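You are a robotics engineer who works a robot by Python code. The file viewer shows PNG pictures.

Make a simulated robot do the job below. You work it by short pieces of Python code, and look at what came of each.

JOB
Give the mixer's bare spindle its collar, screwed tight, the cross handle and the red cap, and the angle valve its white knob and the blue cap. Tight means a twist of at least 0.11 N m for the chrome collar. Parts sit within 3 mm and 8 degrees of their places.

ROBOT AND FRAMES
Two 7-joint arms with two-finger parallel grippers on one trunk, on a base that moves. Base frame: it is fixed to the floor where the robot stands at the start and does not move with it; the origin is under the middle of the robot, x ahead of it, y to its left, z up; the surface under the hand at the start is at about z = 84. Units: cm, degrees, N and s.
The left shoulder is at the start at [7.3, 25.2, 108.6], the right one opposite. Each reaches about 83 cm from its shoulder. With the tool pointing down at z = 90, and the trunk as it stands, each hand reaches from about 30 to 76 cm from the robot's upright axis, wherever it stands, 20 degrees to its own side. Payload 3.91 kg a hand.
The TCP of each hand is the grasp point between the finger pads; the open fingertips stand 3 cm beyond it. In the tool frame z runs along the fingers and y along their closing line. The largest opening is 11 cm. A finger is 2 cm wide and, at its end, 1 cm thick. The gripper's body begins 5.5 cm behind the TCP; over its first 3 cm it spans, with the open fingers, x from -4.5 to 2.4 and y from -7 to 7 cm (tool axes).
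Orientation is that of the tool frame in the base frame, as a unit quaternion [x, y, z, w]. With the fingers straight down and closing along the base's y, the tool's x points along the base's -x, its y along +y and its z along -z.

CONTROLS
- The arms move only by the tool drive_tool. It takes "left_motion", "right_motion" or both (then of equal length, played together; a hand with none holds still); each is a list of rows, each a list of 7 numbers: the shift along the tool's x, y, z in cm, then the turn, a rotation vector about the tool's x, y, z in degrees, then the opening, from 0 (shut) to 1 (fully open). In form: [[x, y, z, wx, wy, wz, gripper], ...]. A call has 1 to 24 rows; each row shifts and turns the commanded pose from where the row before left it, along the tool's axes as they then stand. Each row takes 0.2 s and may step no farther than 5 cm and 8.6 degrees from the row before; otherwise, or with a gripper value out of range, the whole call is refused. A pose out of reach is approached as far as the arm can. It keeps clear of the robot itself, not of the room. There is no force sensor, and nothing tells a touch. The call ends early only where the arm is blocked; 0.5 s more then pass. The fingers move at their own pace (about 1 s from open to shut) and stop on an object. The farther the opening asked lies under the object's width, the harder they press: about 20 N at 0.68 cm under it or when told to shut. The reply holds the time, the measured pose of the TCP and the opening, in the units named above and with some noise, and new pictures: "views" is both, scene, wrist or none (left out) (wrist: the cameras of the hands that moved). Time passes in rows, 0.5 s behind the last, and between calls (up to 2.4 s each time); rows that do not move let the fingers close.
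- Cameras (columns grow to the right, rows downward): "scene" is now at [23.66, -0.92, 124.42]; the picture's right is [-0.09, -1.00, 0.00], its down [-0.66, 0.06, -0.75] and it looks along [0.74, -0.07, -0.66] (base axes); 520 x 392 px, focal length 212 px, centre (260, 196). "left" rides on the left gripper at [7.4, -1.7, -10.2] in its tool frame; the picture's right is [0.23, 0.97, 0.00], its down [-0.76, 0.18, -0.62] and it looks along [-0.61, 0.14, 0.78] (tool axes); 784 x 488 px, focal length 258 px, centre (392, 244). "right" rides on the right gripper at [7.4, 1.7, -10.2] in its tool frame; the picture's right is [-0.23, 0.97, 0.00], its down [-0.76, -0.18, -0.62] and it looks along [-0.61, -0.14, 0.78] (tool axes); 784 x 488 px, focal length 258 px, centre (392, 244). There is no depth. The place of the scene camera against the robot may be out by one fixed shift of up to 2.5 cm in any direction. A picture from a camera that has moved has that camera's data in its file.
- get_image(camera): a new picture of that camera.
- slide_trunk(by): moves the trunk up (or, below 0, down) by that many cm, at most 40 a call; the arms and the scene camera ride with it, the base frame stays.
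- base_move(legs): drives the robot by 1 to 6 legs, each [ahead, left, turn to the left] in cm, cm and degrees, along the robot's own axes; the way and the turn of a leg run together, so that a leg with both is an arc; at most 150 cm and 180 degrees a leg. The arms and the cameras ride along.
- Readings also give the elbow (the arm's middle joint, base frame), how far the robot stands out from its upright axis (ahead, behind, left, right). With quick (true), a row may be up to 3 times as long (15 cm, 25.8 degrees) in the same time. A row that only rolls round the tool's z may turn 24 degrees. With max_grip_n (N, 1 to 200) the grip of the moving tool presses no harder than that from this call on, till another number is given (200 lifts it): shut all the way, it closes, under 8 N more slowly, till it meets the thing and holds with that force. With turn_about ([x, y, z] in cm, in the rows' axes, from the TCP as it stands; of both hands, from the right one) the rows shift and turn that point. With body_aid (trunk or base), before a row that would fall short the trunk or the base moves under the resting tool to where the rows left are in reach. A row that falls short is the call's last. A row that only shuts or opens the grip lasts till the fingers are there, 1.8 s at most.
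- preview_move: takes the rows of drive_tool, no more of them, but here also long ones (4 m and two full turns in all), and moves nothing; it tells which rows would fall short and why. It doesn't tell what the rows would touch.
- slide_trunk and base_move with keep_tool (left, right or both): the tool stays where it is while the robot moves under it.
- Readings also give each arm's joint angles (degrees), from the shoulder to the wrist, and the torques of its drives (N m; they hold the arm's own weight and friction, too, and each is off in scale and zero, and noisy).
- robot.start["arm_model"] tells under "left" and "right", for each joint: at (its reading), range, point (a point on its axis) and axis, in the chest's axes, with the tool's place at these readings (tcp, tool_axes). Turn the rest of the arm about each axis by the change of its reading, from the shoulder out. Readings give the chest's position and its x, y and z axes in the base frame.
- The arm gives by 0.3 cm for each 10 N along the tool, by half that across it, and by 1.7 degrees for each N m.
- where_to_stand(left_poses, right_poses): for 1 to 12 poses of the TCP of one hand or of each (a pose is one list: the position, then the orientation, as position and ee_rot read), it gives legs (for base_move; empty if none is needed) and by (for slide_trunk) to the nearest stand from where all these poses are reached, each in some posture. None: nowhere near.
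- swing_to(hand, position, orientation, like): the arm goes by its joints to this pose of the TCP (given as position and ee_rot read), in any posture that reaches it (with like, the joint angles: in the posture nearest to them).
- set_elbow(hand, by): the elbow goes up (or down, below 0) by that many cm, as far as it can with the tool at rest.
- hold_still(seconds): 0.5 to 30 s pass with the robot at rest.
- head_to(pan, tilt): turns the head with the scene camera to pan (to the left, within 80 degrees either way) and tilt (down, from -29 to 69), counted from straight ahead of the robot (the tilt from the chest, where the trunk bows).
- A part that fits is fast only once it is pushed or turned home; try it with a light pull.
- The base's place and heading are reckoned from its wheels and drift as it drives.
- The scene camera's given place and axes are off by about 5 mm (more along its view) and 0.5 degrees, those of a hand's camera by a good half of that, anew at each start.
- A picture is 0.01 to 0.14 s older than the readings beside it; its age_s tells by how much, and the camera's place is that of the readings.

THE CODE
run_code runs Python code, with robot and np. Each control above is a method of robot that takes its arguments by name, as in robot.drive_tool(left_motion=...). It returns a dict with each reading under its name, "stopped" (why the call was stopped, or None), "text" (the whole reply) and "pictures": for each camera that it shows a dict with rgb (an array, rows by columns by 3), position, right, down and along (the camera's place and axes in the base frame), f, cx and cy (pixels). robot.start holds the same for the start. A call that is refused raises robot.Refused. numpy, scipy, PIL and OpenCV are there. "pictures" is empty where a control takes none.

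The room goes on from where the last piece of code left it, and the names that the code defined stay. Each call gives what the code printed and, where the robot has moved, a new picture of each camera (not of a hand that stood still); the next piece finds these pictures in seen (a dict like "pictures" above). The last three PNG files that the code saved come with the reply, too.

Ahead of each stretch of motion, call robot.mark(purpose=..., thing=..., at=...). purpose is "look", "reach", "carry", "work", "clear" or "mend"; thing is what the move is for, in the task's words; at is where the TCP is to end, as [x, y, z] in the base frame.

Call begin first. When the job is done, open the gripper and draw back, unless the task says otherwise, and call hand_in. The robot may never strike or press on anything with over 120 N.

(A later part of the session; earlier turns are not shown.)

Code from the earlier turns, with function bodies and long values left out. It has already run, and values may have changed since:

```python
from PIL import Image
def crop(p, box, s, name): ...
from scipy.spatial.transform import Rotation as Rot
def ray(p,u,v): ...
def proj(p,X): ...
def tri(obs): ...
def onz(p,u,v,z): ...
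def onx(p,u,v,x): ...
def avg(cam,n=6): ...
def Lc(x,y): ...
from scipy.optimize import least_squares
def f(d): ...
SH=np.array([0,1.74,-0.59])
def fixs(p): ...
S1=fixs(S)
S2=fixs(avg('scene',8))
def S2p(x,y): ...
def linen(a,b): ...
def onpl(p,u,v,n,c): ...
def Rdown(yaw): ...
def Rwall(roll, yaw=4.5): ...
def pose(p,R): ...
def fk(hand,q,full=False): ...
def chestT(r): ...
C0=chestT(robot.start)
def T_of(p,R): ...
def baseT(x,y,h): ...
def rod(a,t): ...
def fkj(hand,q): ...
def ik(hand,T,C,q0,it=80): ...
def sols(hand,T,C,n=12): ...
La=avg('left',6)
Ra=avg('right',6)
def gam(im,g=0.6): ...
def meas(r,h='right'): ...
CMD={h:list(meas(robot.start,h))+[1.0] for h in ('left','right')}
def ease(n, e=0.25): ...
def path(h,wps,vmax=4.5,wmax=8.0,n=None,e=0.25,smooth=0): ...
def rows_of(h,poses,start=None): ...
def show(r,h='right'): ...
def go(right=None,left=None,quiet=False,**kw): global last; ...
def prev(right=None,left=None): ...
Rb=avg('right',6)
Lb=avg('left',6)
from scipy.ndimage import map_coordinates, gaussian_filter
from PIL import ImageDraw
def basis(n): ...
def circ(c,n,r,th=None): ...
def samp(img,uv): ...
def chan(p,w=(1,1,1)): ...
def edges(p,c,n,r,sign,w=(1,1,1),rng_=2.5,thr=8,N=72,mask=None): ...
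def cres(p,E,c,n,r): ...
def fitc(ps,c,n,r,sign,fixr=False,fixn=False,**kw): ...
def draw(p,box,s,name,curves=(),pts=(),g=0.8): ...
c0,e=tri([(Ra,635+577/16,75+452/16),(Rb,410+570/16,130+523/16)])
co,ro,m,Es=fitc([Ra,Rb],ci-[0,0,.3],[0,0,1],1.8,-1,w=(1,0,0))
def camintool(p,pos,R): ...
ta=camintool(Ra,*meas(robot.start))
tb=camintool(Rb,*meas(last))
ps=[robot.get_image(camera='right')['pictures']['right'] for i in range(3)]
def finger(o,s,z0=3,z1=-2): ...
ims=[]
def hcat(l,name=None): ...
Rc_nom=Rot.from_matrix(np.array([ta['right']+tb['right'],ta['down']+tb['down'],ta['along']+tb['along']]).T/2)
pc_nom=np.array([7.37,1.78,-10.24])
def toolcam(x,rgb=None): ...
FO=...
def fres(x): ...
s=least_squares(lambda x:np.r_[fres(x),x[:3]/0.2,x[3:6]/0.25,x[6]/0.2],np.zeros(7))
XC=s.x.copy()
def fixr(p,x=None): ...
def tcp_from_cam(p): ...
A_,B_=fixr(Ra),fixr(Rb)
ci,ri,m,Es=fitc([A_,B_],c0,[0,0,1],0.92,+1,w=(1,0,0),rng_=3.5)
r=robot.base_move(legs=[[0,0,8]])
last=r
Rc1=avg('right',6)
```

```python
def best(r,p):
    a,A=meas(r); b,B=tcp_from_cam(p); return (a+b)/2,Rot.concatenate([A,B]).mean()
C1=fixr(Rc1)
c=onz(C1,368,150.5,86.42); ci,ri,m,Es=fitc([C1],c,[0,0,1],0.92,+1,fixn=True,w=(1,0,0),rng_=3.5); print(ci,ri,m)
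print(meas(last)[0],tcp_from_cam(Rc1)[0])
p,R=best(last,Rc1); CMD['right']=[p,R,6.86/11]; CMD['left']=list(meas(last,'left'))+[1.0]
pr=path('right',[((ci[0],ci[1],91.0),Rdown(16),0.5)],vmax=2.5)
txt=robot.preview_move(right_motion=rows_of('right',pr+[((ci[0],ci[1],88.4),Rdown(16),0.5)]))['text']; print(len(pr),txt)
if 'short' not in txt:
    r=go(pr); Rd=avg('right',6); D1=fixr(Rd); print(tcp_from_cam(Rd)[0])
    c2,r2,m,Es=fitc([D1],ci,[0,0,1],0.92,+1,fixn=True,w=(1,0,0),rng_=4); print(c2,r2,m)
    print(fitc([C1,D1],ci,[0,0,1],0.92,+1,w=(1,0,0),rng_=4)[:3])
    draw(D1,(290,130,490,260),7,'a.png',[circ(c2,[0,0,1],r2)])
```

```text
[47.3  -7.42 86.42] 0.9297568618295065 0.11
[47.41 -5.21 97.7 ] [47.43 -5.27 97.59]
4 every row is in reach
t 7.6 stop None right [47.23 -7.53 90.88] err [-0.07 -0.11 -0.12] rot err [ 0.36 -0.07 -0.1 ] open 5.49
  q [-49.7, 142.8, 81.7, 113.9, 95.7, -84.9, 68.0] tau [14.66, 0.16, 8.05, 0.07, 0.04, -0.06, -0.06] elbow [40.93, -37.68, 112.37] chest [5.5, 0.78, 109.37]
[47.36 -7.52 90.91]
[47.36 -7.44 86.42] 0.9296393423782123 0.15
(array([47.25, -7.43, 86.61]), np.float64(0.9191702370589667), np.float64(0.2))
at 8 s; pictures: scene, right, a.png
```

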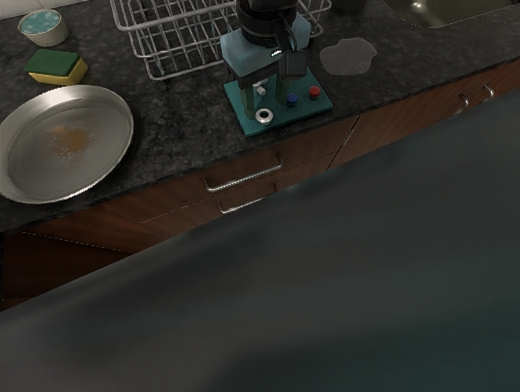

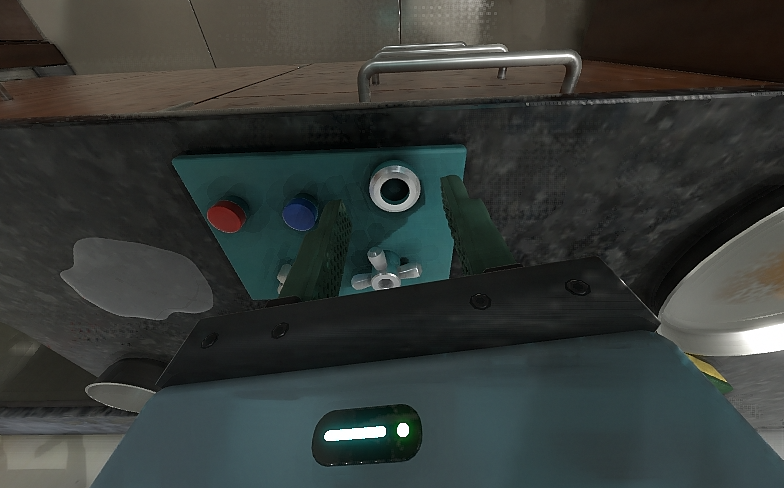

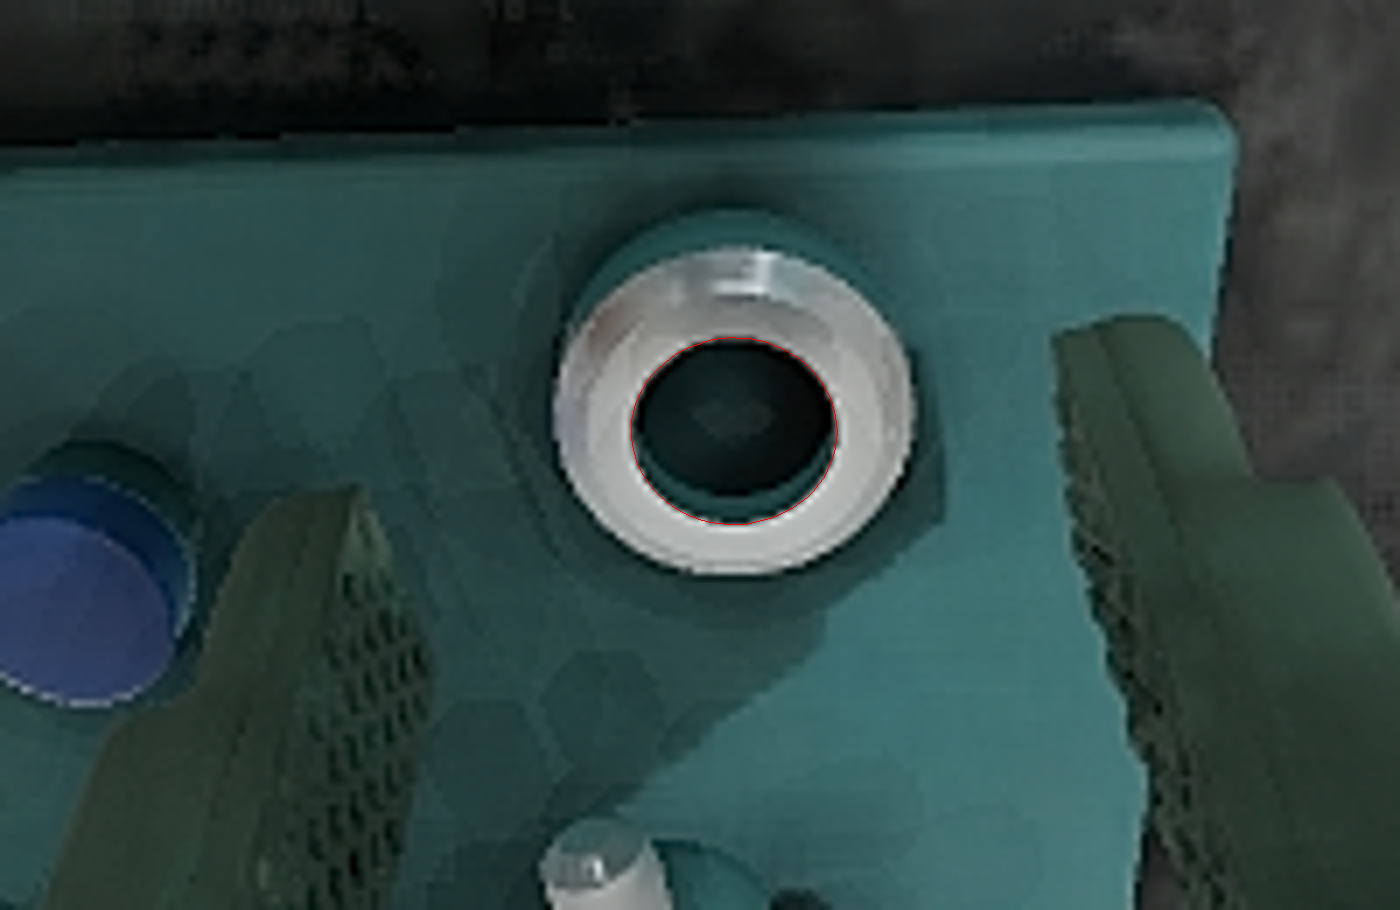

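```python
TC=toolcam(XC)
def tview(p): return dict(TC,rgb=p['rgb'])
r=go(path('right',[((47.31,-7.37,88.53),Rdown(16),0.42)],vmax=1.5))
Re=avg('right',4); t=tview(Re)
ct,rt,m,Es=fitc([t],[0,0,2.05],[0,0,1],0.925,+1,fixr=True,w=(1,0,0),rng_=5); print('collar top in tool',ct,rt,m)
print(fitc([t],[0,0,2.05],[0,0,1],0.925,+1,fixn=True,w=(1,0,0),rng_=5)[:3])
print(fitc([fixr(Re)],[47.31,-7.43,86.45],[0,0,1],0.925,+1,fixn=True,w=(1,0,0),rng_=5)[:3])
draw(t,(310,140,480,260),8,'a.png',[circ(ct,[0,0,1],rt),circ(ct+[0,0,.25],[0,0,1],1.64),circ(ct+[0,0,1.2],[0,0,1],1.64)]+finger(4.62+.3,1)+finger(4.62+.3,-1))
```

```text
t 8.3 stop None right [47.27 -7.46 88.23] err [-0.04 -0.09 -0.3 ] rot err [-0.1  -0.13  0.02] open 4.61
  q [-53.3, 142.7, 80.9, 114.2, 91.9, -82.9, 68.5] tau [14.7, 0.78, 8.06, 0.36, 0.02, -0.01, 0.02] elbow [41.05, -37.56, 110.73] chest [5.52, 0.73, 109.47]
collar top in tool [-0.03  0.08  1.96] 0.9249999999796281 0.1
(array([-0.09,  0.07,  2.05]), np.float64(0.9320618715073453), np.float64(0.1))
(array([47.09, -7.36, 86.45]), np.float64(0.9167749140407526), np.float64(0.11))
at 8 s; pictures: scene, right, a.png
```

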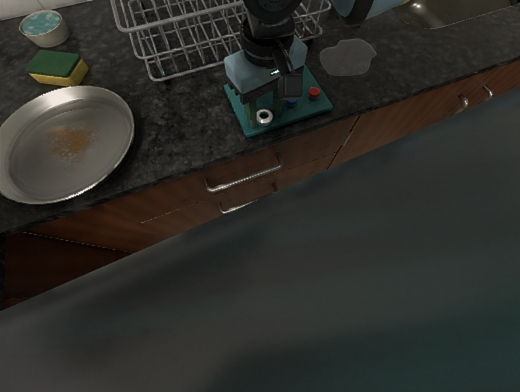

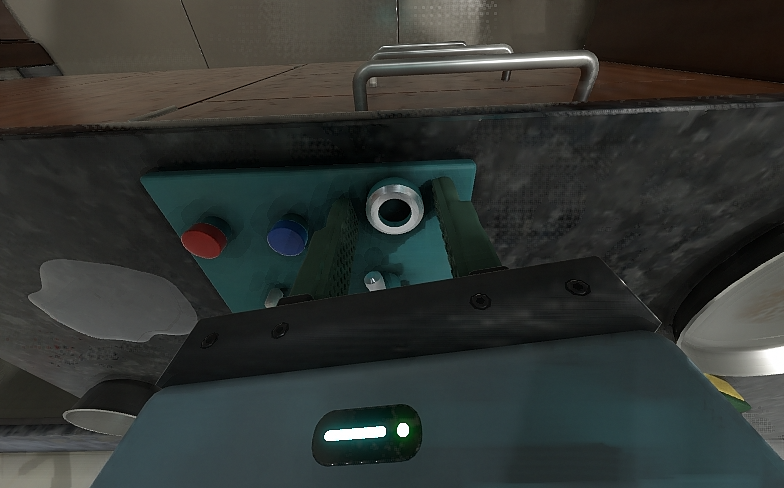

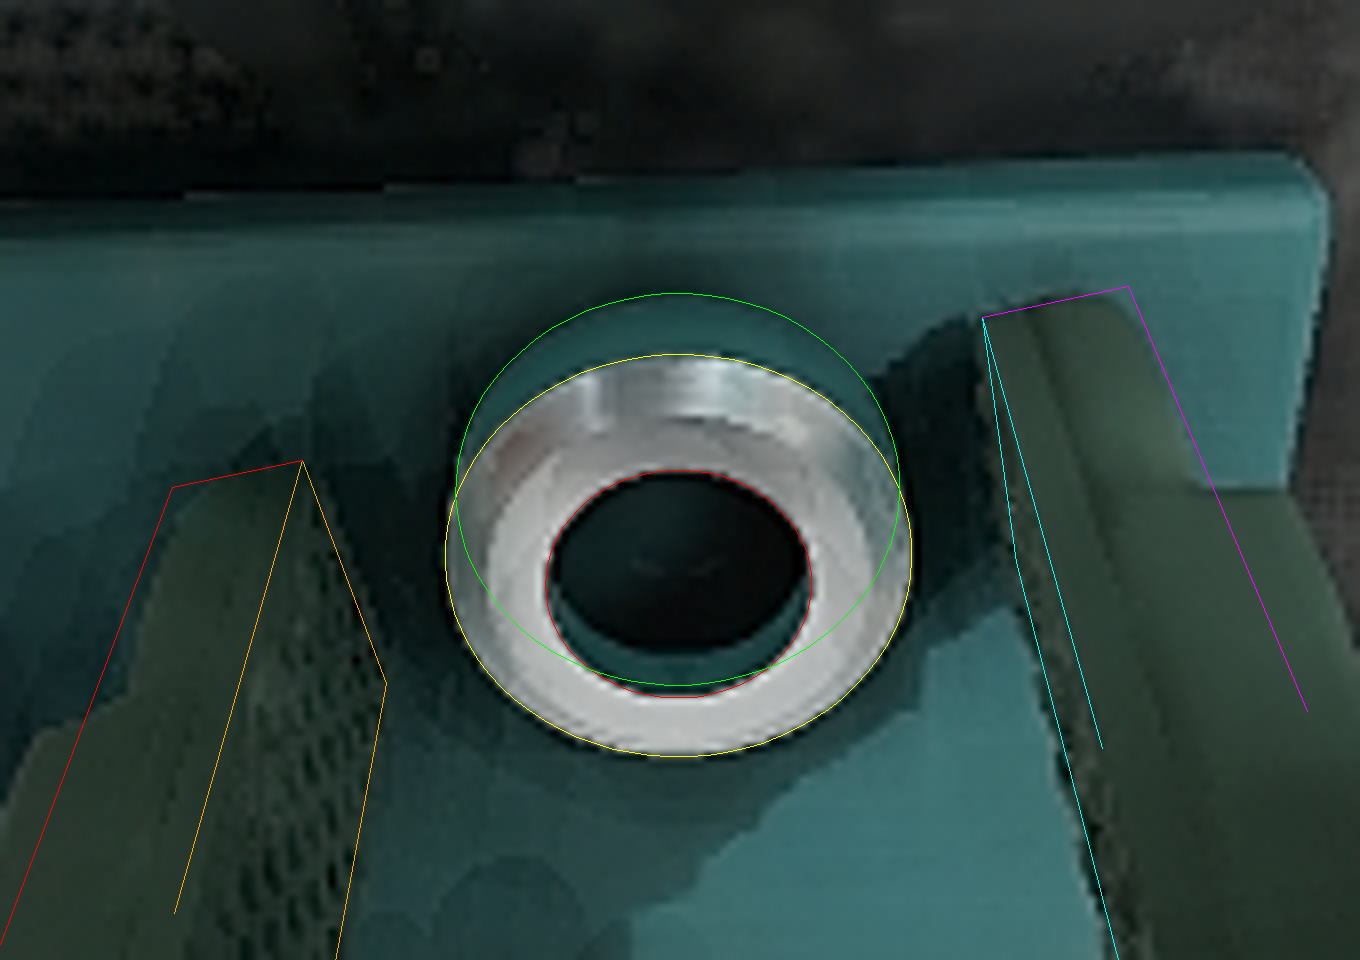

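```python
def grip(g,**kw):
    p,R,_=CMD['right']; return go([(p,R,g)],**kw)
r=grip(0.0)
robot.mark(purpose='carry',thing='chrome collar',at=[96,-75,99])
pr=path('right',[((47.3,-7.6,92),Rdown(16),0),((46.5,-17,106),Rdown(14),0)],smooth=1)
txt=robot.preview_move(right_motion=rows_of('right',pr))['text']; print(len(pr),txt)
if 'short' not in txt:
    r=go(pr); Rf=avg('right',4); t=tview(Rf)
    ct,rt,m,Es=fitc([t],ct,[0,0,1],0.925,+1,fixr=True,w=(1,0,0),rng_=4); print('collar top in tool',ct,rt,m)
    draw(t,(310,140,480,260),8,'a.png',[circ(ct,[0,0,1],rt),circ(ct+[0,0,.25],[0,0,1],1.64),circ(ct+[0,0,1.2],[0,0,1],1.64)])
    print(r['text'])
```

```text
t 8.9 stop None right [47.13 -7.3  88.33] err [-0.18  0.07 -0.2 ] rot err [-0.1  -0.13  0.02] open 3.17
  q [-53.2, 142.9, 80.9, 114.1, 92.0, -82.9, 68.6] tau [15.11, -0.41, 7.92, 0.34, 0.06, -0.1, -0.02] elbow [41.18, -37.73, 111.19] chest [5.52, 0.74, 109.46]
6 every row is in reach
t 10.5 stop None right [ 46.37 -16.83 106.13] err [-0.13  0.17  0.13] rot err [ 0.1   0.13 -0.14] open 3.14
  q [-34.6, 129.0, 90.2, 114.0, 112.2, -101.2, 59.2] tau [12.29, 3.0, 7.33, -1.71, -0.04, -0.16, 0.01] elbow [35.17, -44.73, 117.98] chest [5.56, 0.81, 109.4]
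collar top in tool [-0.16  0.02  1.99] 0.9250000000382516 0.26
clock: 10.5
left_position: [32.0, 38.29, 110.41]
left_ee_rot: [-0.071, 0.997, -0.001, 0.0]
left_opening: 11.03
left_joint angles: [147.2, 69.0, -79.5, 119.8, 117.6, -114.5, 57.9]
left_joint torques: [11.1, -5.37, 5.75, -2.64, -0.11, 0.05, -0.06]
left_elbow: [12.31, 57.34, 115.29]
right_position: [46.37, -16.83, 106.13]
right_ee_rot: [-0.123, 0.992, -0.001, -0.001]
right_opening: 3.14
right_joint angles: [-34.6, 129.0, 90.2, 114.0, 112.2, -101.2, 59.2]
right_joint torques: [12.29, 3.0, 7.33, -1.71, -0.04, -0.16, 0.01]
right_elbow: [35.17, -44.73, 117.98]
right joints allow a turn about the tool's z of: [120.0, -230.0]
trunk travel left (down, up): [-34.6, 16.8]
robot x, y, heading: [-0.11, 0.14, 7.9]
stands out: [48.5, 30.7, 62.2, 55.7]
chest position: [5.56, 0.81, 109.4]
chest axes: [[0.8495, 0.1213, -0.5134], [-0.1413, 0.99, 0.0001], [0.5083, 0.0725, 0.8581]]
head pan, tilt: [-25.0, 68.8]
at 11 s; pictures: scene, right, a.png
```

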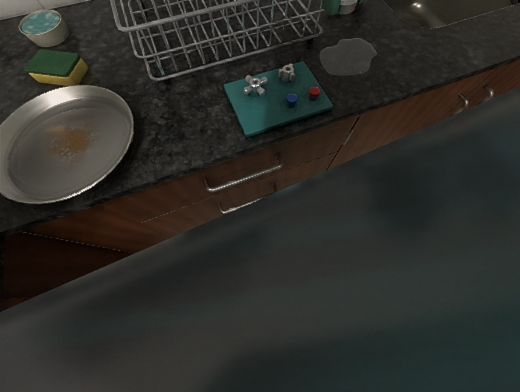

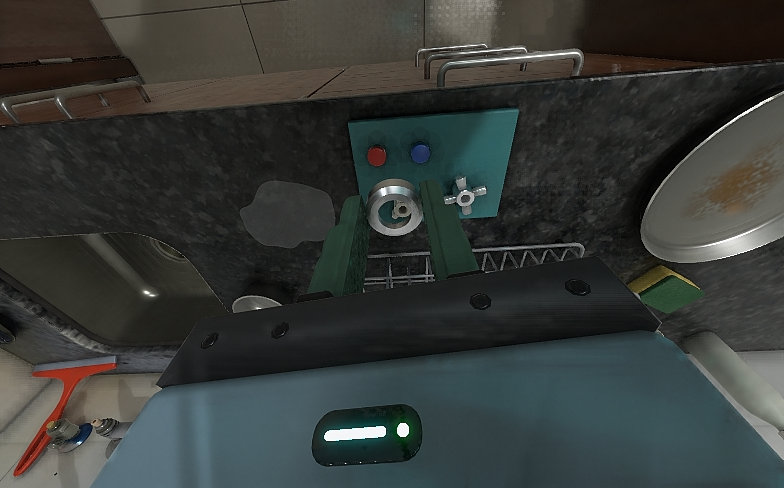

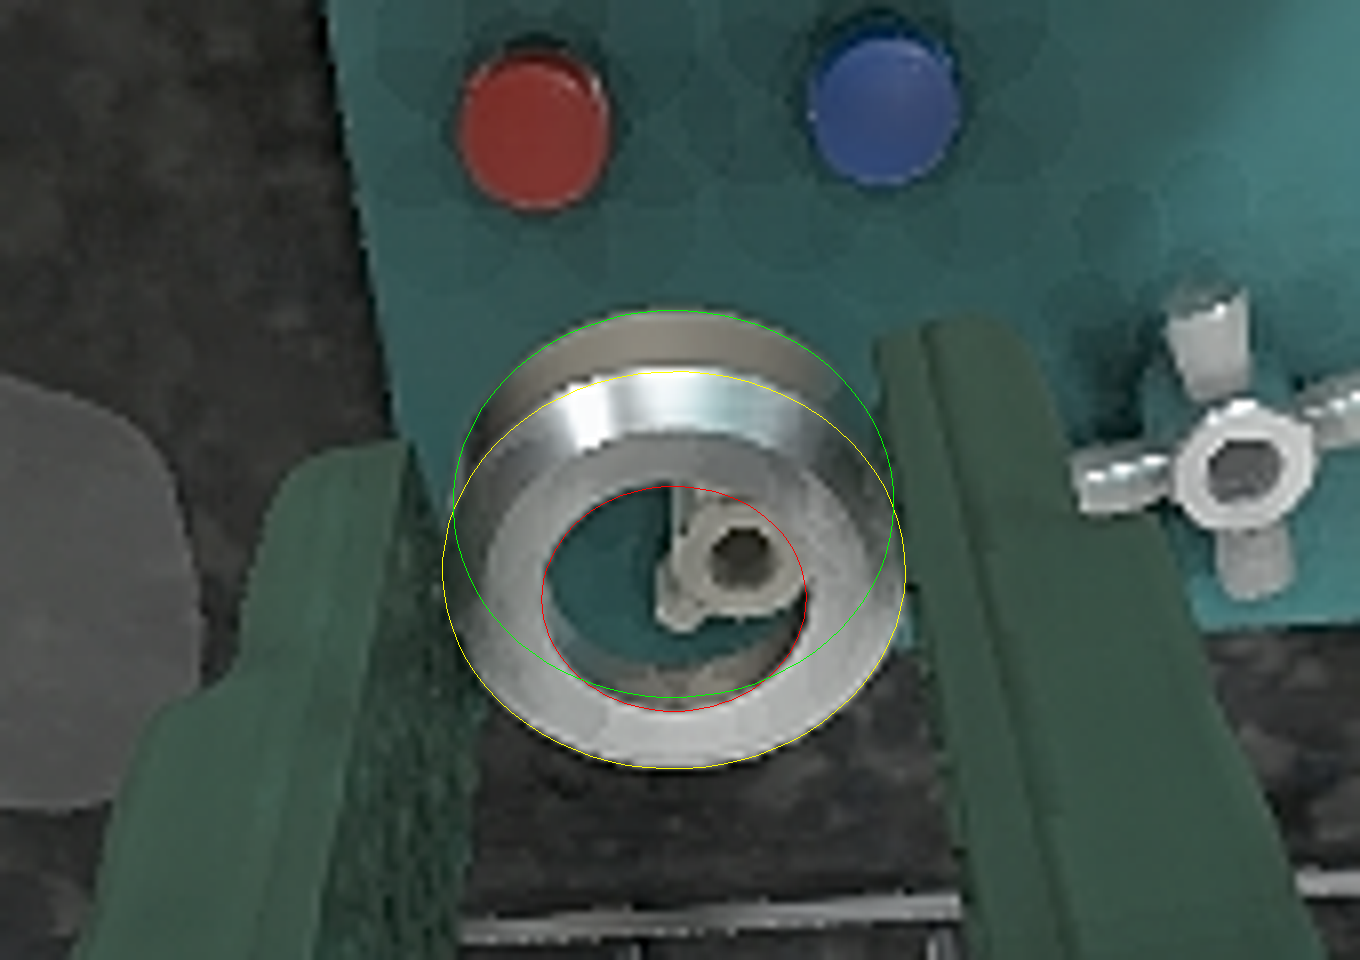

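```python
F1=fixr(Rf)
draw(F1,(20,395,140,475),11,'a.png')
```

```text
at 11 s; pictures: a.png
```

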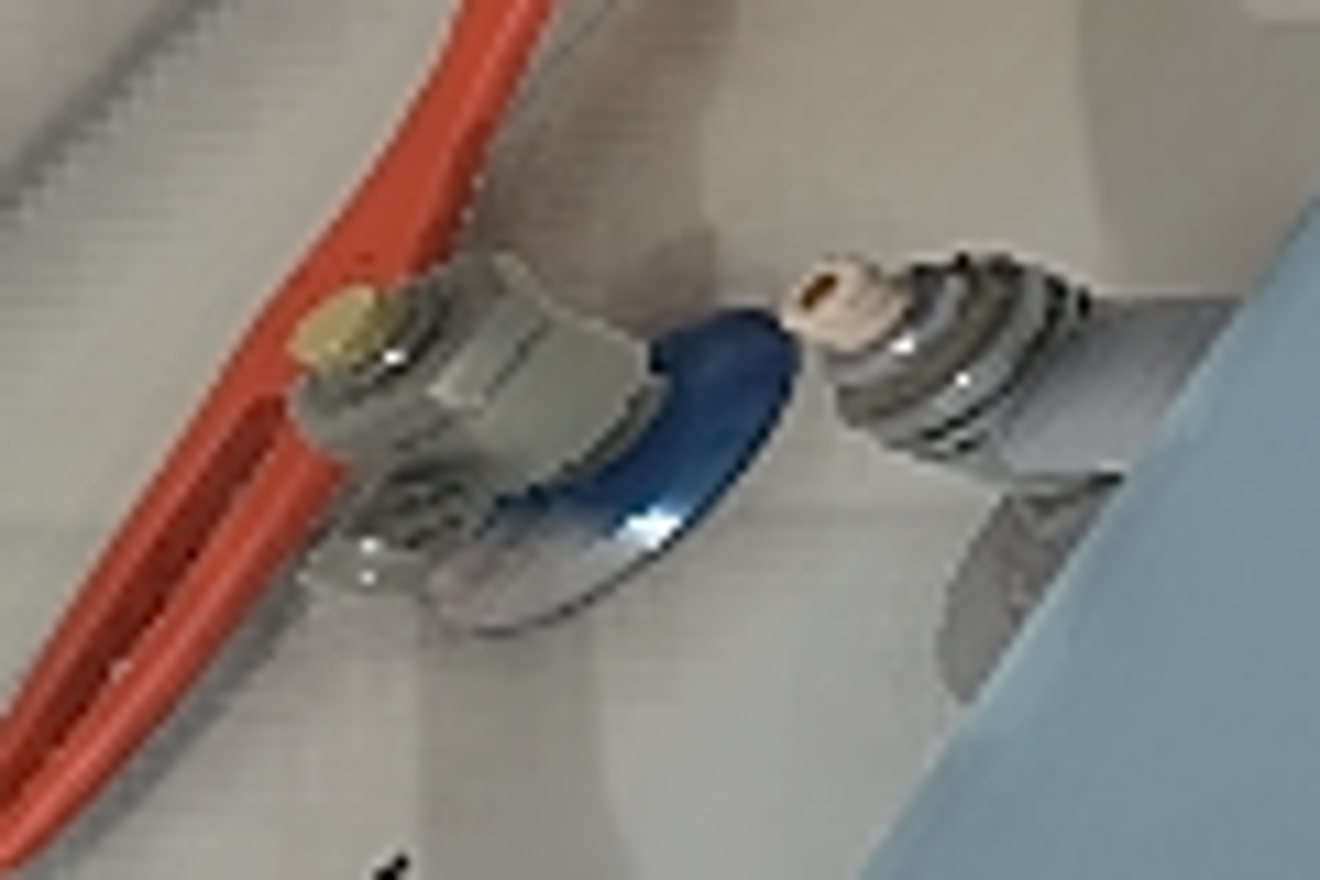

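```python
o_sp=[(F1,20+818/11,395+290/11),(S2,220+566/10,120+532/10),(S1,360+556/6,10+528/6)]
o_av=[(F1,20+335/11,395+325/11),(S2,220+686/10,120+487/10),(S1,360+684/6,10+513/6)]
print(tri(o_sp),tri(o_av))
# leg: arc from present odometry to the stand
x0,y0,h0=last['robot x, y, heading']; tgt=np.array([15.0,-39.0]); th=np.radians(30-h0)
d=Rot.from_euler('z',-h0,degrees=True).apply([tgt[0]-x0,tgt[1]-y0,0])[:2]
V=np.array([[np.sin(th)/th,-(1-np.cos(th))/th],[(1-np.cos(th))/th,np.sin(th)/th]])
leg=np.linalg.solve(V,d); print(d,leg)
Cst=baseT(15,-39,30)@C0
for nm,T in [('valve',T_of((101,-87,98),Rwall(0))),('spindle',T_of((98,-75,99),Rwall(0))),('cross',T_of((54.1,-7.8,89.5),Rdown(60))),('cross',T_of((54.1,-7.8,89.5),Rdown(20)))]:
    s=sols('right',T,Cst,20); print(nm,len(s),np.round(s[0][0]),s[0][1].round(),s[0][2].round())
```

```text
(array([ 94.73, -71.51, 100.14]), [array([-6.8,  1.2]), array([-0.8,  0. ]), array([-2. ,  0.8])]) (array([101.58, -86.51,  98.63]), [array([-6.5,  0.2]), array([-0.6, -0.2]), array([-2.2,  0.6])])
[  9.59 -40.85] [  1.59 -42.19]
valve 17 58.0 [16. 81.  9. 60. 54. 11. 31.] [ 52. -85. 103.]
spindle 20 55.0 [ 29.  54.  28.  89.  30. -21.  19.] [ 50. -80.  90.]
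cross 13 19.0 [ 115.   -1.  -83.   79.  -97.   96. -132.] [ 61. -38. 106.]
cross 13 2.0 [  99.   -6.  -62.   79.   61. -113.   83.] [ 58. -37.  98.]
at 11 s; pictures: none, as the robot has not moved
```

```python
robot.mark(purpose='carry',thing='chrome collar',at=[64.5,-37.3,106.1])
r=robot.base_move(legs=[[float(leg[0]),float(leg[1]),float(30-h0)]]); last=r; print(r['text'])
r=robot.head_to(pan=-48,tilt=30); last=r
S4=fixs(avg('scene',8)); Rg=avg('right',4); Lg=avg('left',4)
crop(gam(S4['rgb'],0.8),(0,0,520,392),2.5,'a.png')
```

```text
clock: 14.7
left_position: [30.93, 7.38, 110.45]
left_ee_rot: [-0.25, 0.968, 0.0, 0.0]
left_opening: 11.03
left_joint angles: [147.2, 69.0, -79.5, 119.8, 117.6, -114.6, 57.9]
left_joint torques: [11.25, -5.22, 5.65, -2.6, -0.06, 0.09, -0.01]
left_elbow: [5.79, 18.36, 115.42]
right_position: [64.09, -39.07, 106.07]
right_ee_rot: [-0.3, 0.954, -0.001, 0.0]
right_opening: 0.0
right_joint angles: [-34.6, 129.1, 90.1, 113.9, 112.1, -101.2, 59.2]
right_joint torques: [12.47, 2.82, 7.57, -1.69, 0.03, -0.08, -0.02]
right_elbow: [63.46, -69.11, 117.83]
trunk travel left (down, up): [-34.8, 16.7]
robot x, y, heading: [14.24, -40.21, 29.0]
stands out: [48.6, 30.7, 62.2, 55.6]
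chest position: [19.57, -37.07, 109.38]
chest axes: [[0.751, 0.4153, -0.5133], [-0.4836, 0.8753, 0.0005], [0.4495, 0.2479, 0.8582]]
head pan, tilt: [-25.0, 68.8]
at 16 s; pictures: scene, right, left, a.png
```

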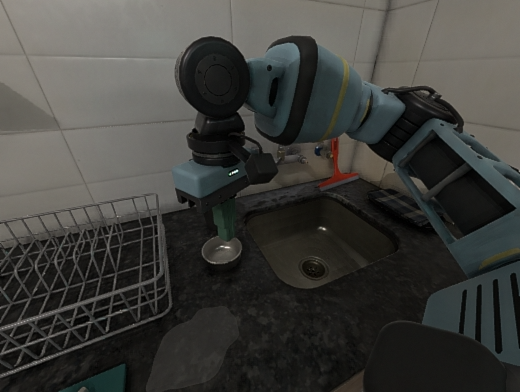

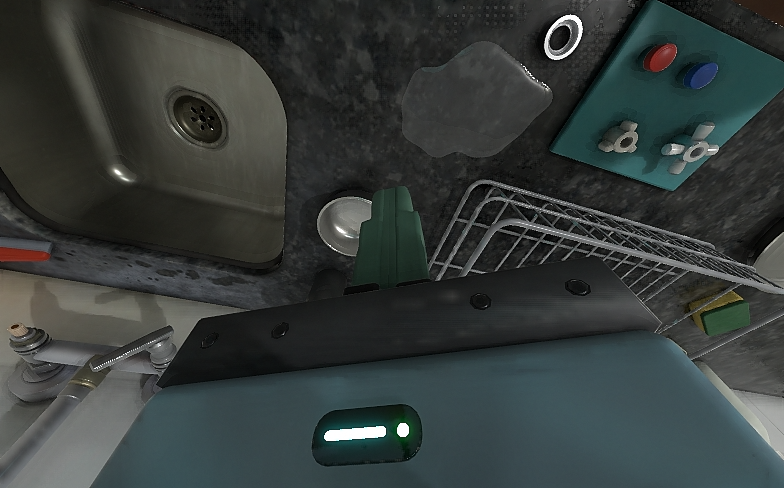

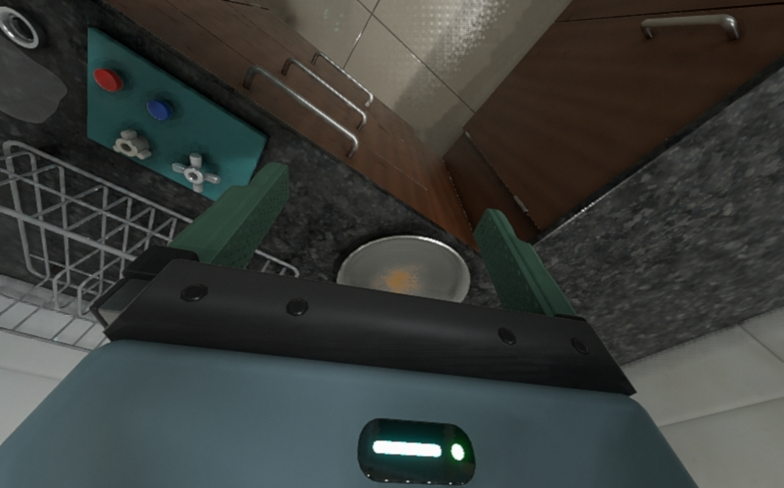

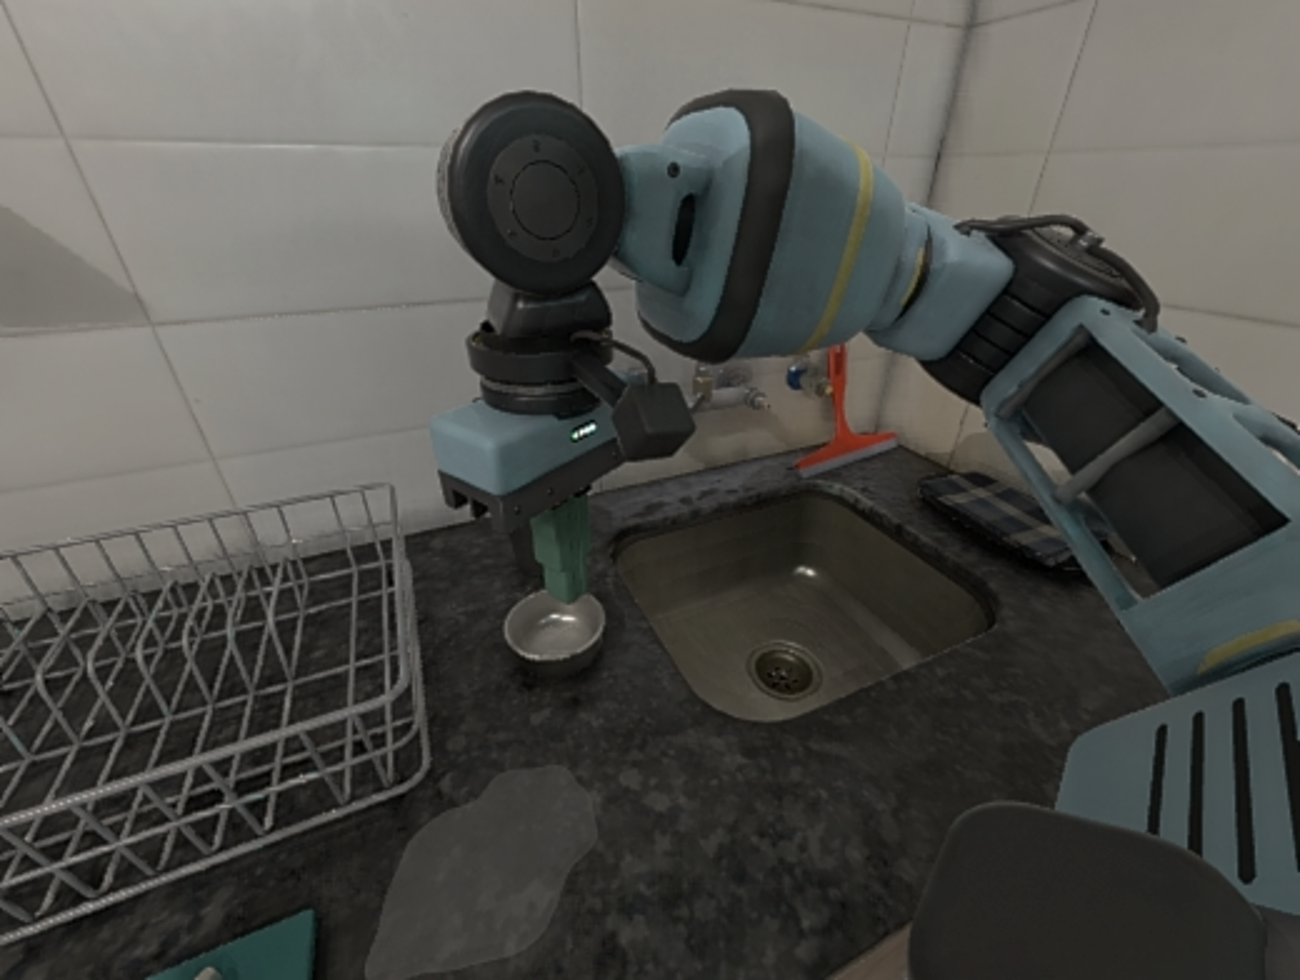

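```python
G1=fixr(Rg)
hcat([draw(G1,(530,0,600,75),10,None),draw(Lg,(0,0,60,60),12,None)],'a.png')
draw(G1,(540,0,784,200),5.5,'b.png')
def fitcn(p,c,n,circles,w=(1,0,0),rng_=2.5,thr=8):
    # circles: (dz,r,sign,mask) ; free centre and normal
    c=np.array(c,float); n=np.array(n,float); a,b,n=basis(n); x=np.r_[c,0,0]
    for it in range(3):
        nn=n+x[3]*a+x[4]*b; nn/=np.linalg.norm(nn)
        Es=[edges(p,x[:3]+dz*nn,nn,r,sg,w=w,rng_=rng_,thr=thr,mask=mk) for dz,r,sg,mk in circles]
        def f(x):
            nn=n+x[3]*a+x[4]*b; nn/=np.linalg.norm(nn)
            return np.concatenate([cres(p,E,x[:3]+dz*nn,nn,r) for E,(dz,r,sg,mk) in zip(Es,circles)])
        s=least_squares(f,x,loss='soft_l1',f_scale=0.2); x=s.x
    nn=n+x[3]*a+x[4]*b; nn/=np.linalg.norm(nn)
    return x[:3],nn,np.median(np.abs(s.fun)),Es
for nm,p in (('before grip',Re),('after lift',Rf)):
    c_,n_,m,Es=fitcn(tview(p),[-0.1,0.05,1.97],[0,0,1],[(0,0.925,1,None),(0.27,1.64,-1,None)]); print(nm,c_,np.degrees(n_[:2]),m)
hcat([draw(tview(p),(350,165,445,250),7.5,None) for p in (Re,Rf)],'c.png')
print('collar',onz(G1,564,37,85.5), onz(Lg,17,26,85.5))
```

```text
before grip [-0.03  0.09  1.94] [ 0.55 -0.03] 0.1952334356230082
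after lift [-0.1   0.04  1.91] [-0.25  0.34] 0.19895257494918708
collar [ 51.09 -27.08  85.5 ] [ 50.46 -27.23  85.5 ]
at 16 s; pictures: a.png, b.png, c.png
```

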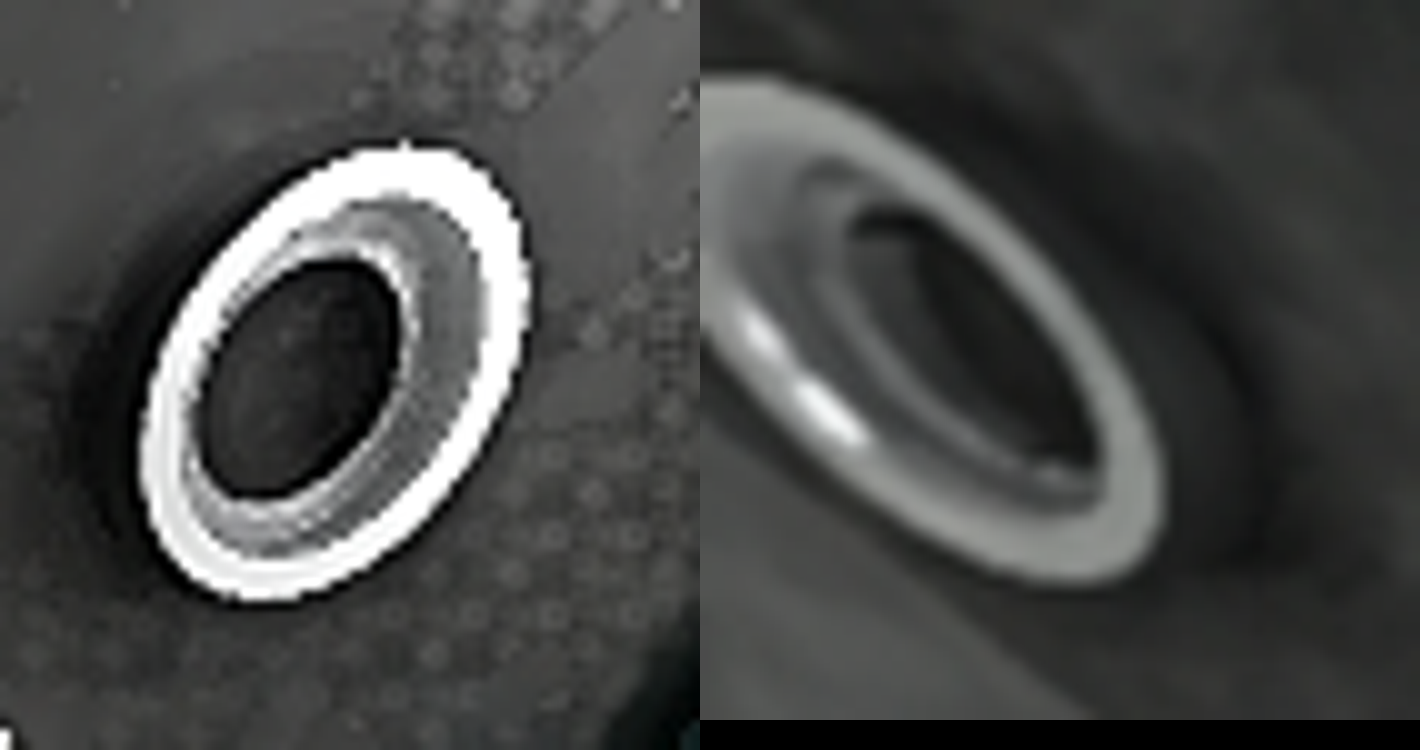

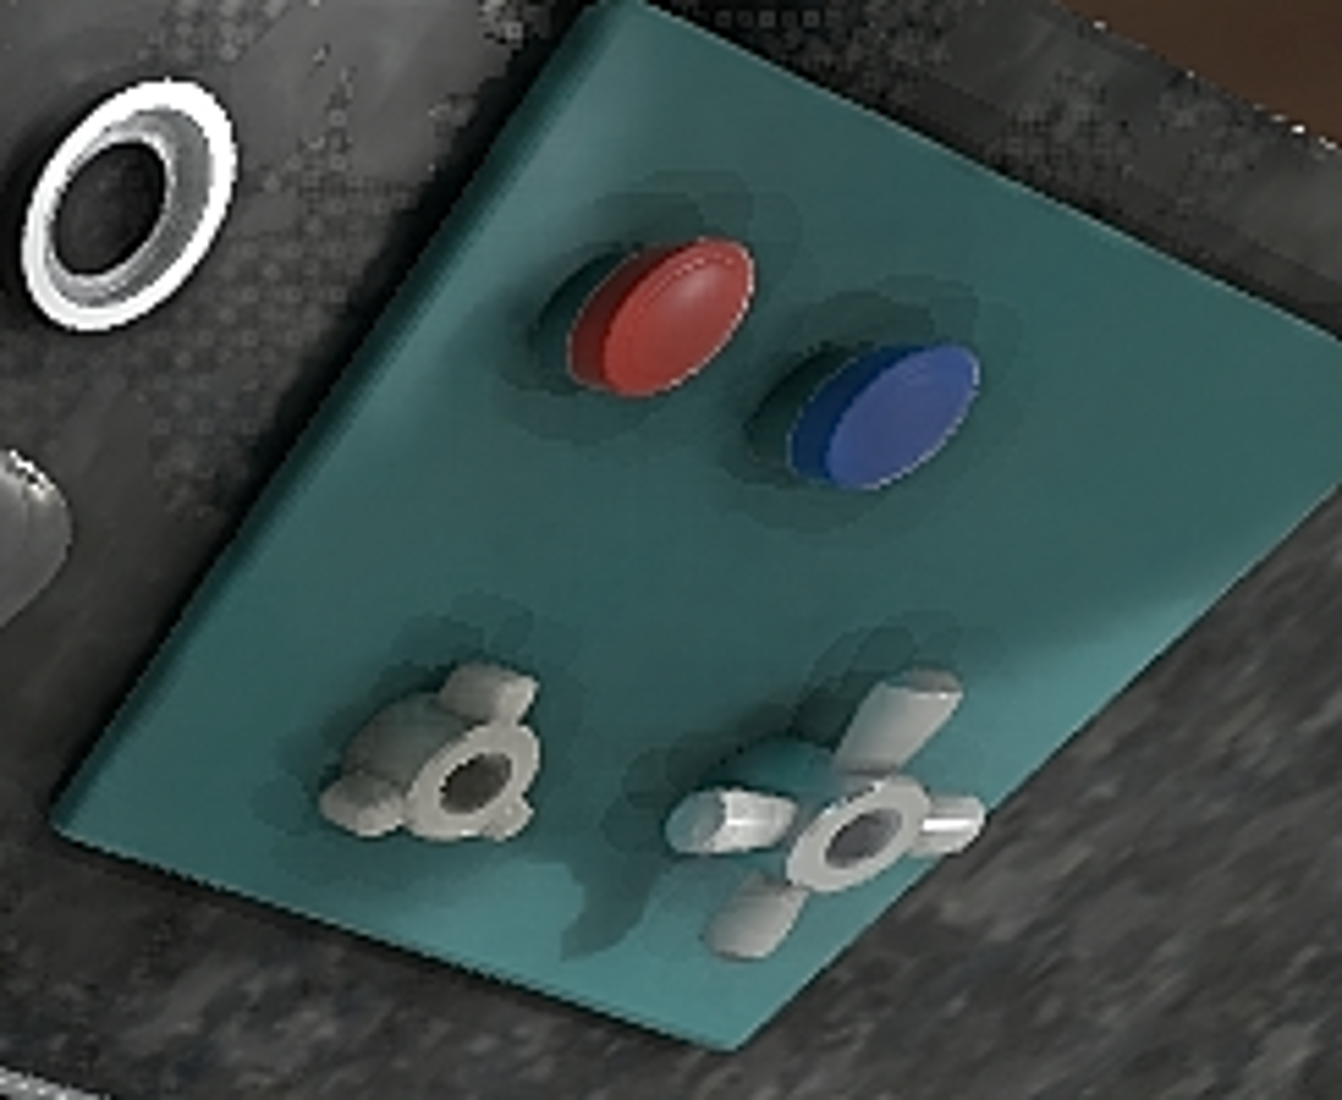

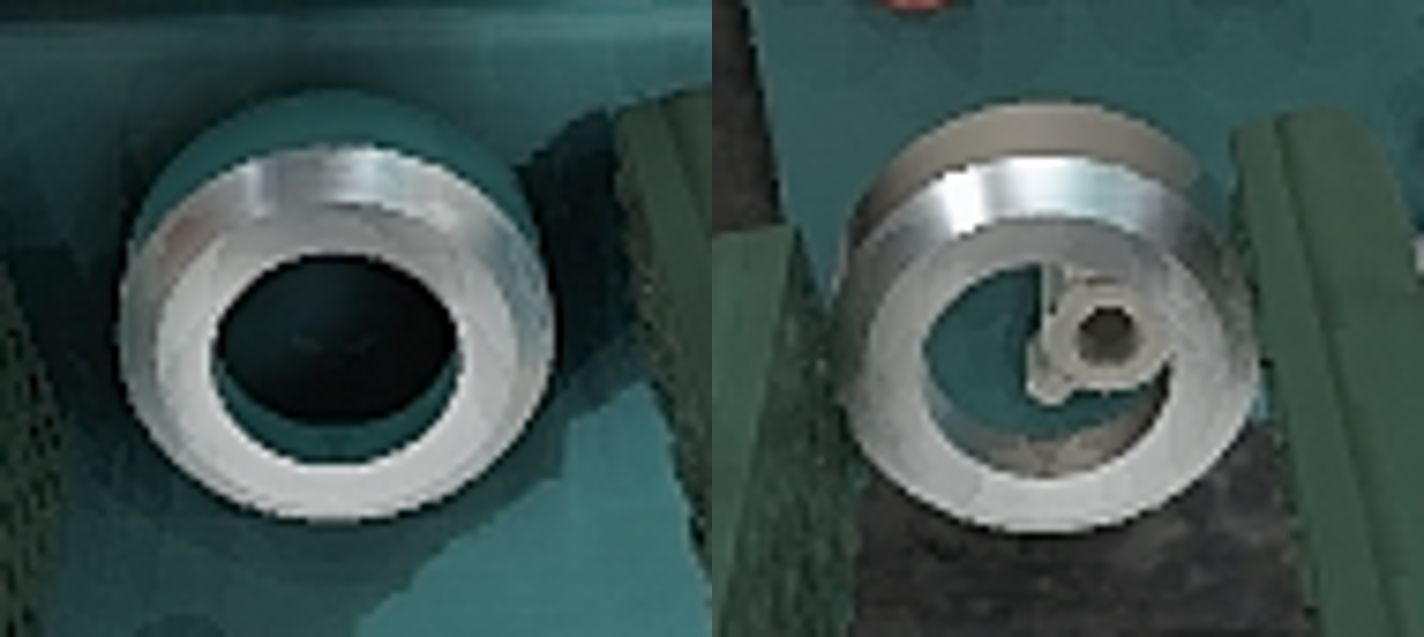

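```python
def fixs(p,h=29.0):
    q=dict(p); q['position']=np.array(p['position'])+Rot.from_euler('z',h,degrees=True).apply(SH); return q
S4=dict(S4,position=S4['position']-SH); S4=fixs(S4)
print('rack top corner',tri([(G1,497,222),(S4,403/2.5,692/2.5)]),'bottom',tri([(G1,480,182),(S4,424/2.5,772/2.5)]))
print('spindle',tri([(G1,15,327),(S4,768/2.5,405/2.5)]))
print('bowl',tri([(G1,349,226),(S4,555/2.5,626/2.5)]))
Cn=chestT(last); BT=baseT(*last['robot x, y, heading'])
def Raxes(z,x):
    z=np.array(z,float); z/=np.linalg.norm(z); x=np.array(x,float); x-=z*(x@z); x/=np.linalg.norm(x); return Rot.from_matrix(np.array([x,np.cross(z,x),z]).T)
ql=np.array(last['left_joint angles']); qr=np.array(last['right_joint angles'])
for psi in (29,0,-30,-61):
    s=sols('left',T_of((50.8,-27.1,87.4),Rdown(psi)),Cn); print('pick',psi,len(s),*([np.round(s[0][0]),s[0][1].round(),s[0][2].round()] if s else []),'| near',[np.round(a,1) for a in ik('left',T_of((50.8,-27.1,87.4),Rdown(psi)),Cn,ql)])
for H,ang in [((56,-36,103),-61),((55,-30,104),-61),((55,-30,104),-50),((56,-24,108),-61)]:
    H=np.array(H,float); a=np.array([np.cos(np.radians(ang)),np.sin(np.radians(ang)),0]); out=np.cross([0,0,1],a)
    print(H,ang)
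    for nm,h,z,x in [('L camtop','left',a,[0,0,1]),('L camin','left',a,-out),('R camtop','right',-a,[0,0,1]),('R camin','right',-a,-out),('R camout','right',-a,out)]:
        s=[u for u in sols(h,T_of(H-2.5*np.array(z),Raxes(z,x)),Cn,16) if u[1][1]<90 and abs(u[1][6])<165]
        print('  ',nm,len(s),*([np.round(s[0][0]),s[0][1].round(),s[0][2].round()] if s else []))
```

```text
rack top corner (array([ 66.16, -27.17,  94.89]), [array([-1.4, -3.2]), array([-1.5, -1.3])]) bottom (array([ 65.82, -26.76,  86.17]), [array([-1.5, -2.8]), array([-1.7, -1. ])])
spindle (array([109.72, -81.84,  93.89]), [array([ 1.2, -2.1]), array([-0.2, -0.7])])
bowl (array([ 80.27, -39.68,  83.94]), [array([-0.5, -0.6]), array([-0.4, -0.1])])
pick 29 3 13.0 [ 106.    3.  -80.  105. -102.  102.  -80.] [ 38.   0. 100.] | near [array([127.4,   2.7, -99. , 104.5,  94.1, -80. , 101. ]), np.float64(0.0), array([ 38.6,   0.8, 111.5])]
pick 0 6 7.0 [ 101.    1.  -75.  105. -107.  108. -111.] [38. -1. 98.] | near [array([125.8,   2.9, -97.6, 104.5,  93. , -81.6,  72.1]), np.float64(0.0), array([ 38.6,   0.9, 110.7])]
pick -30 5 22.0 [116.   3. -88. 105.  85. -93.  42.] [ 38.   1. 105.] | near [array([124.1,   3.1, -96.1, 104.5,  91.7, -83.5,  42.2]), np.float64(0.0), array([ 38.6,   1.1, 109.8])]
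pick -61 7 18.0 [111.   3. -85. 105.  82. -97.  10.] [ 38.   1. 103.] | near [array([122.4,   3.3, -94.5, 104.5,  90.4, -85.3,  11.2]), np.float64(0.0), array([ 38.6,   1.1, 108.9])]
[ 56. -36. 103.] -61
   L camtop 13 24.0 [  71.    8.  -49.  120. -112.   44.  -15.] [28. -1. 84.]
   L camin 16 24.0 [ 123.   22. -102.  120.  124.   13.   53.] [ 32.  10. 109.]
   R camtop 14 17.0 [ 42.  45.   3. 127. 129. -67. 131.] [ 51. -75.  86.]
   R camin 12 17.0 [ 42.  60.  -6. 127. 143. -55.  28.] [ 53. -80.  92.]
   R camout 7 17.0 [  42.   39.    6.  127.  126.  -71. -135.] [ 51. -73.  84.]
[ 55. -30. 104.] -61
   L camtop 15 21.0 [105.  33. -81. 123. -84.   8. -17.] [ 26.  13. 101.]
   L camin 11 21.0 [ 60.   1. -29. 123.  74. -65.  65.] [25. -6. 80.]
   R camtop 15 17.0 [ 51.  21.   3. 127. 109. -79. 147.] [ 51. -62.  80.]
   R camin 10 17.0 [ 59.  54. -22. 127. 134. -48.  36.] [ 56. -76.  92.]
   R camout 10 17.0 [ 98.  72. -72. 127. -10.  36.   2.] [ 59. -79. 104.]
[ 55. -30. 104.] -50
   L camtop 12 14.0 [112.  33. -90. 130.  -5. -18. -94.] [ 27.  14. 104.]
   L camin 12 14.0 [ 63.   9. -39. 130.  57. -52.  83.] [24. -2. 81.]
   R camtop 14 25.0 [ 62.  44. -19. 119. -46.  66. -53.] [ 57. -70.  88.]
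   R camin 8 24.0 [ 66.  50. -27. 119. 140. -60.  31.] [ 58. -73.  91.]
   R camout 9 25.0 [  57.   24.   -3.  119.  119.  -83. -130.] [ 54. -62.  82.]
[ 56. -24. 108.] -61
   L camtop 14 25.0 [108.  39. -75. 119. 135. -16. 130.] [ 23.  16. 103.]
   L camin 11 25.0 [ 92.  34. -56. 119. 108. -29.  61.] [24. 13. 96.]
   R camtop 16 23.0 [ 78.  48. -37. 121. 129. -43. 134.] [ 61. -70.  94.]
   R camin 16 23.0 [ 74.  44. -30. 121. 123. -48.  49.] [ 60. -68.  92.]
   R camout 12 23.0 [  77.   47.  -35.  121.  127.  -44. -135.] [ 61. -69.  93.]
at 16 s; pictures: none, as the robot has not moved
```

```python
def ik_el(hand,T,C,q0,zel):
    # IK with wished elbow height
    q,e,el=ik(hand,T,C,q0)
    for i in range(60):
        p,Rt,J,Pp=fkj(hand,q); n=np.linalg.svd(J)[2][-1]
        z=lambda q:(C@np.r_[fkj(hand,q)[3][3],1])[2]
        g=(z(q+n*0.5)-z(q-n*0.5)); d=zel-z(q)
        if abs(d)<0.1 or abs(g)<1e-3: break
        q,e,el=ik(hand,T,C,q+n*np.clip(d/g,-6,6))
    return q,e,el
H=np.array([55,-32,104.]); ang=-55; aH=np.array([np.cos(np.radians(ang)),np.sin(np.radians(ang)),0]); outH=np.cross([0,0,1],aH)
RH=Raxes(-aH,outH); LH=Raxes(aH,[0,0,1])
Tw=T_of(H+13.5*aH,RH)
qw,e,el=ik_el('right',Tw,Cn,[70,47,-30,122,127,-50,-135],100); print(qw.round(),e,el)
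print(ik_el('right',T_of(H+2.5*aH,RH),Cn,qw,100))
for s in np.linspace(0,1,9):
    q=qr+(qw-qr)*s; p,Rt,J,Pp=fkj('right',q); W=lambda x:(Cn@np.r_[x,1])[:3]
    print(round(s,2),'tip',W(p+3*Rt[:,2]),'cam',W(p+Rt@[9,1.7,-11]),'wrist',W(Pp[5]),'elbow',W(Pp[3]))
CMD['left']=list(meas(last,'left'))+[1.0]
pl=path('left',[((48,-22,101),Rdown(-40),0.6),((50.8,-27.1,93.0),Rdown(-50),0.5)],smooth=1); print(len(pl)); prev(left=pl)
```

```text
[  55.   73.  -20.  112.  163.  -69. -169.] 0.01764680083269786 [ 54.5  -82.38  99.43]
(array([  78.22,   68.46,  -48.64,  123.94,  160.42,  -47.49, -168.31]), np.float64(0.016773849022019872), array([ 58.17, -78.81, 100.  ]))
0.0 tip [ 64.03 -38.9  102.86] cam [ 55.66 -42.59 116.87] wrist [ 64.   -38.8  124.86] elbow [ 63.36 -68.86 117.92]
0.12 tip [ 64.89 -43.09 102.94] cam [ 59.36 -49.7  117.28] wrist [ 66.64 -43.58 124.86] elbow [ 60.79 -73.39 119.4 ]
0.25 tip [ 65.05 -46.54 102.81] cam [ 63.26 -56.34 116.25] wrist [ 68.91 -49.19 124.3 ] elbow [ 58.02 -77.64 119.31]
0.38 tip [ 64.69 -48.81 102.46] cam [ 66.95 -61.44 113.19] wrist [ 70.61 -54.88 122.75] elbow [ 55.43 -81.27 117.71]
0.5 tip [ 64.08 -49.65 102.04] cam [ 70.2  -63.75 108.64] wrist [ 71.75 -59.75 120.01] elbow [ 53.37 -84.   114.84]
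0.62 tip [ 63.43 -49.07 101.81] cam [ 72.93 -62.65 104.06] wrist [ 72.54 -62.98 116.2 ] elbow [ 52.15 -85.56 111.06]
0.75 tip [ 62.78 -47.21 101.99] cam [ 75.03 -58.57 101.08] wrist [ 73.13 -63.95 111.81] elbow [ 51.93 -85.82 106.87]
0.88 tip [ 62.05 -44.31 102.72] cam [ 76.28 -52.84 100.57] wrist [ 73.56 -62.43 107.51] elbow [ 52.75 -84.74 102.82]
1.0 tip [ 61.02 -40.6  103.99] cam [ 76.43 -46.91 102.3 ] wrist [ 73.65 -58.61 104.  ] elbow [ 54.5  -82.38  99.43]
14
every row is in reach
at 16 s; pictures: scene
```

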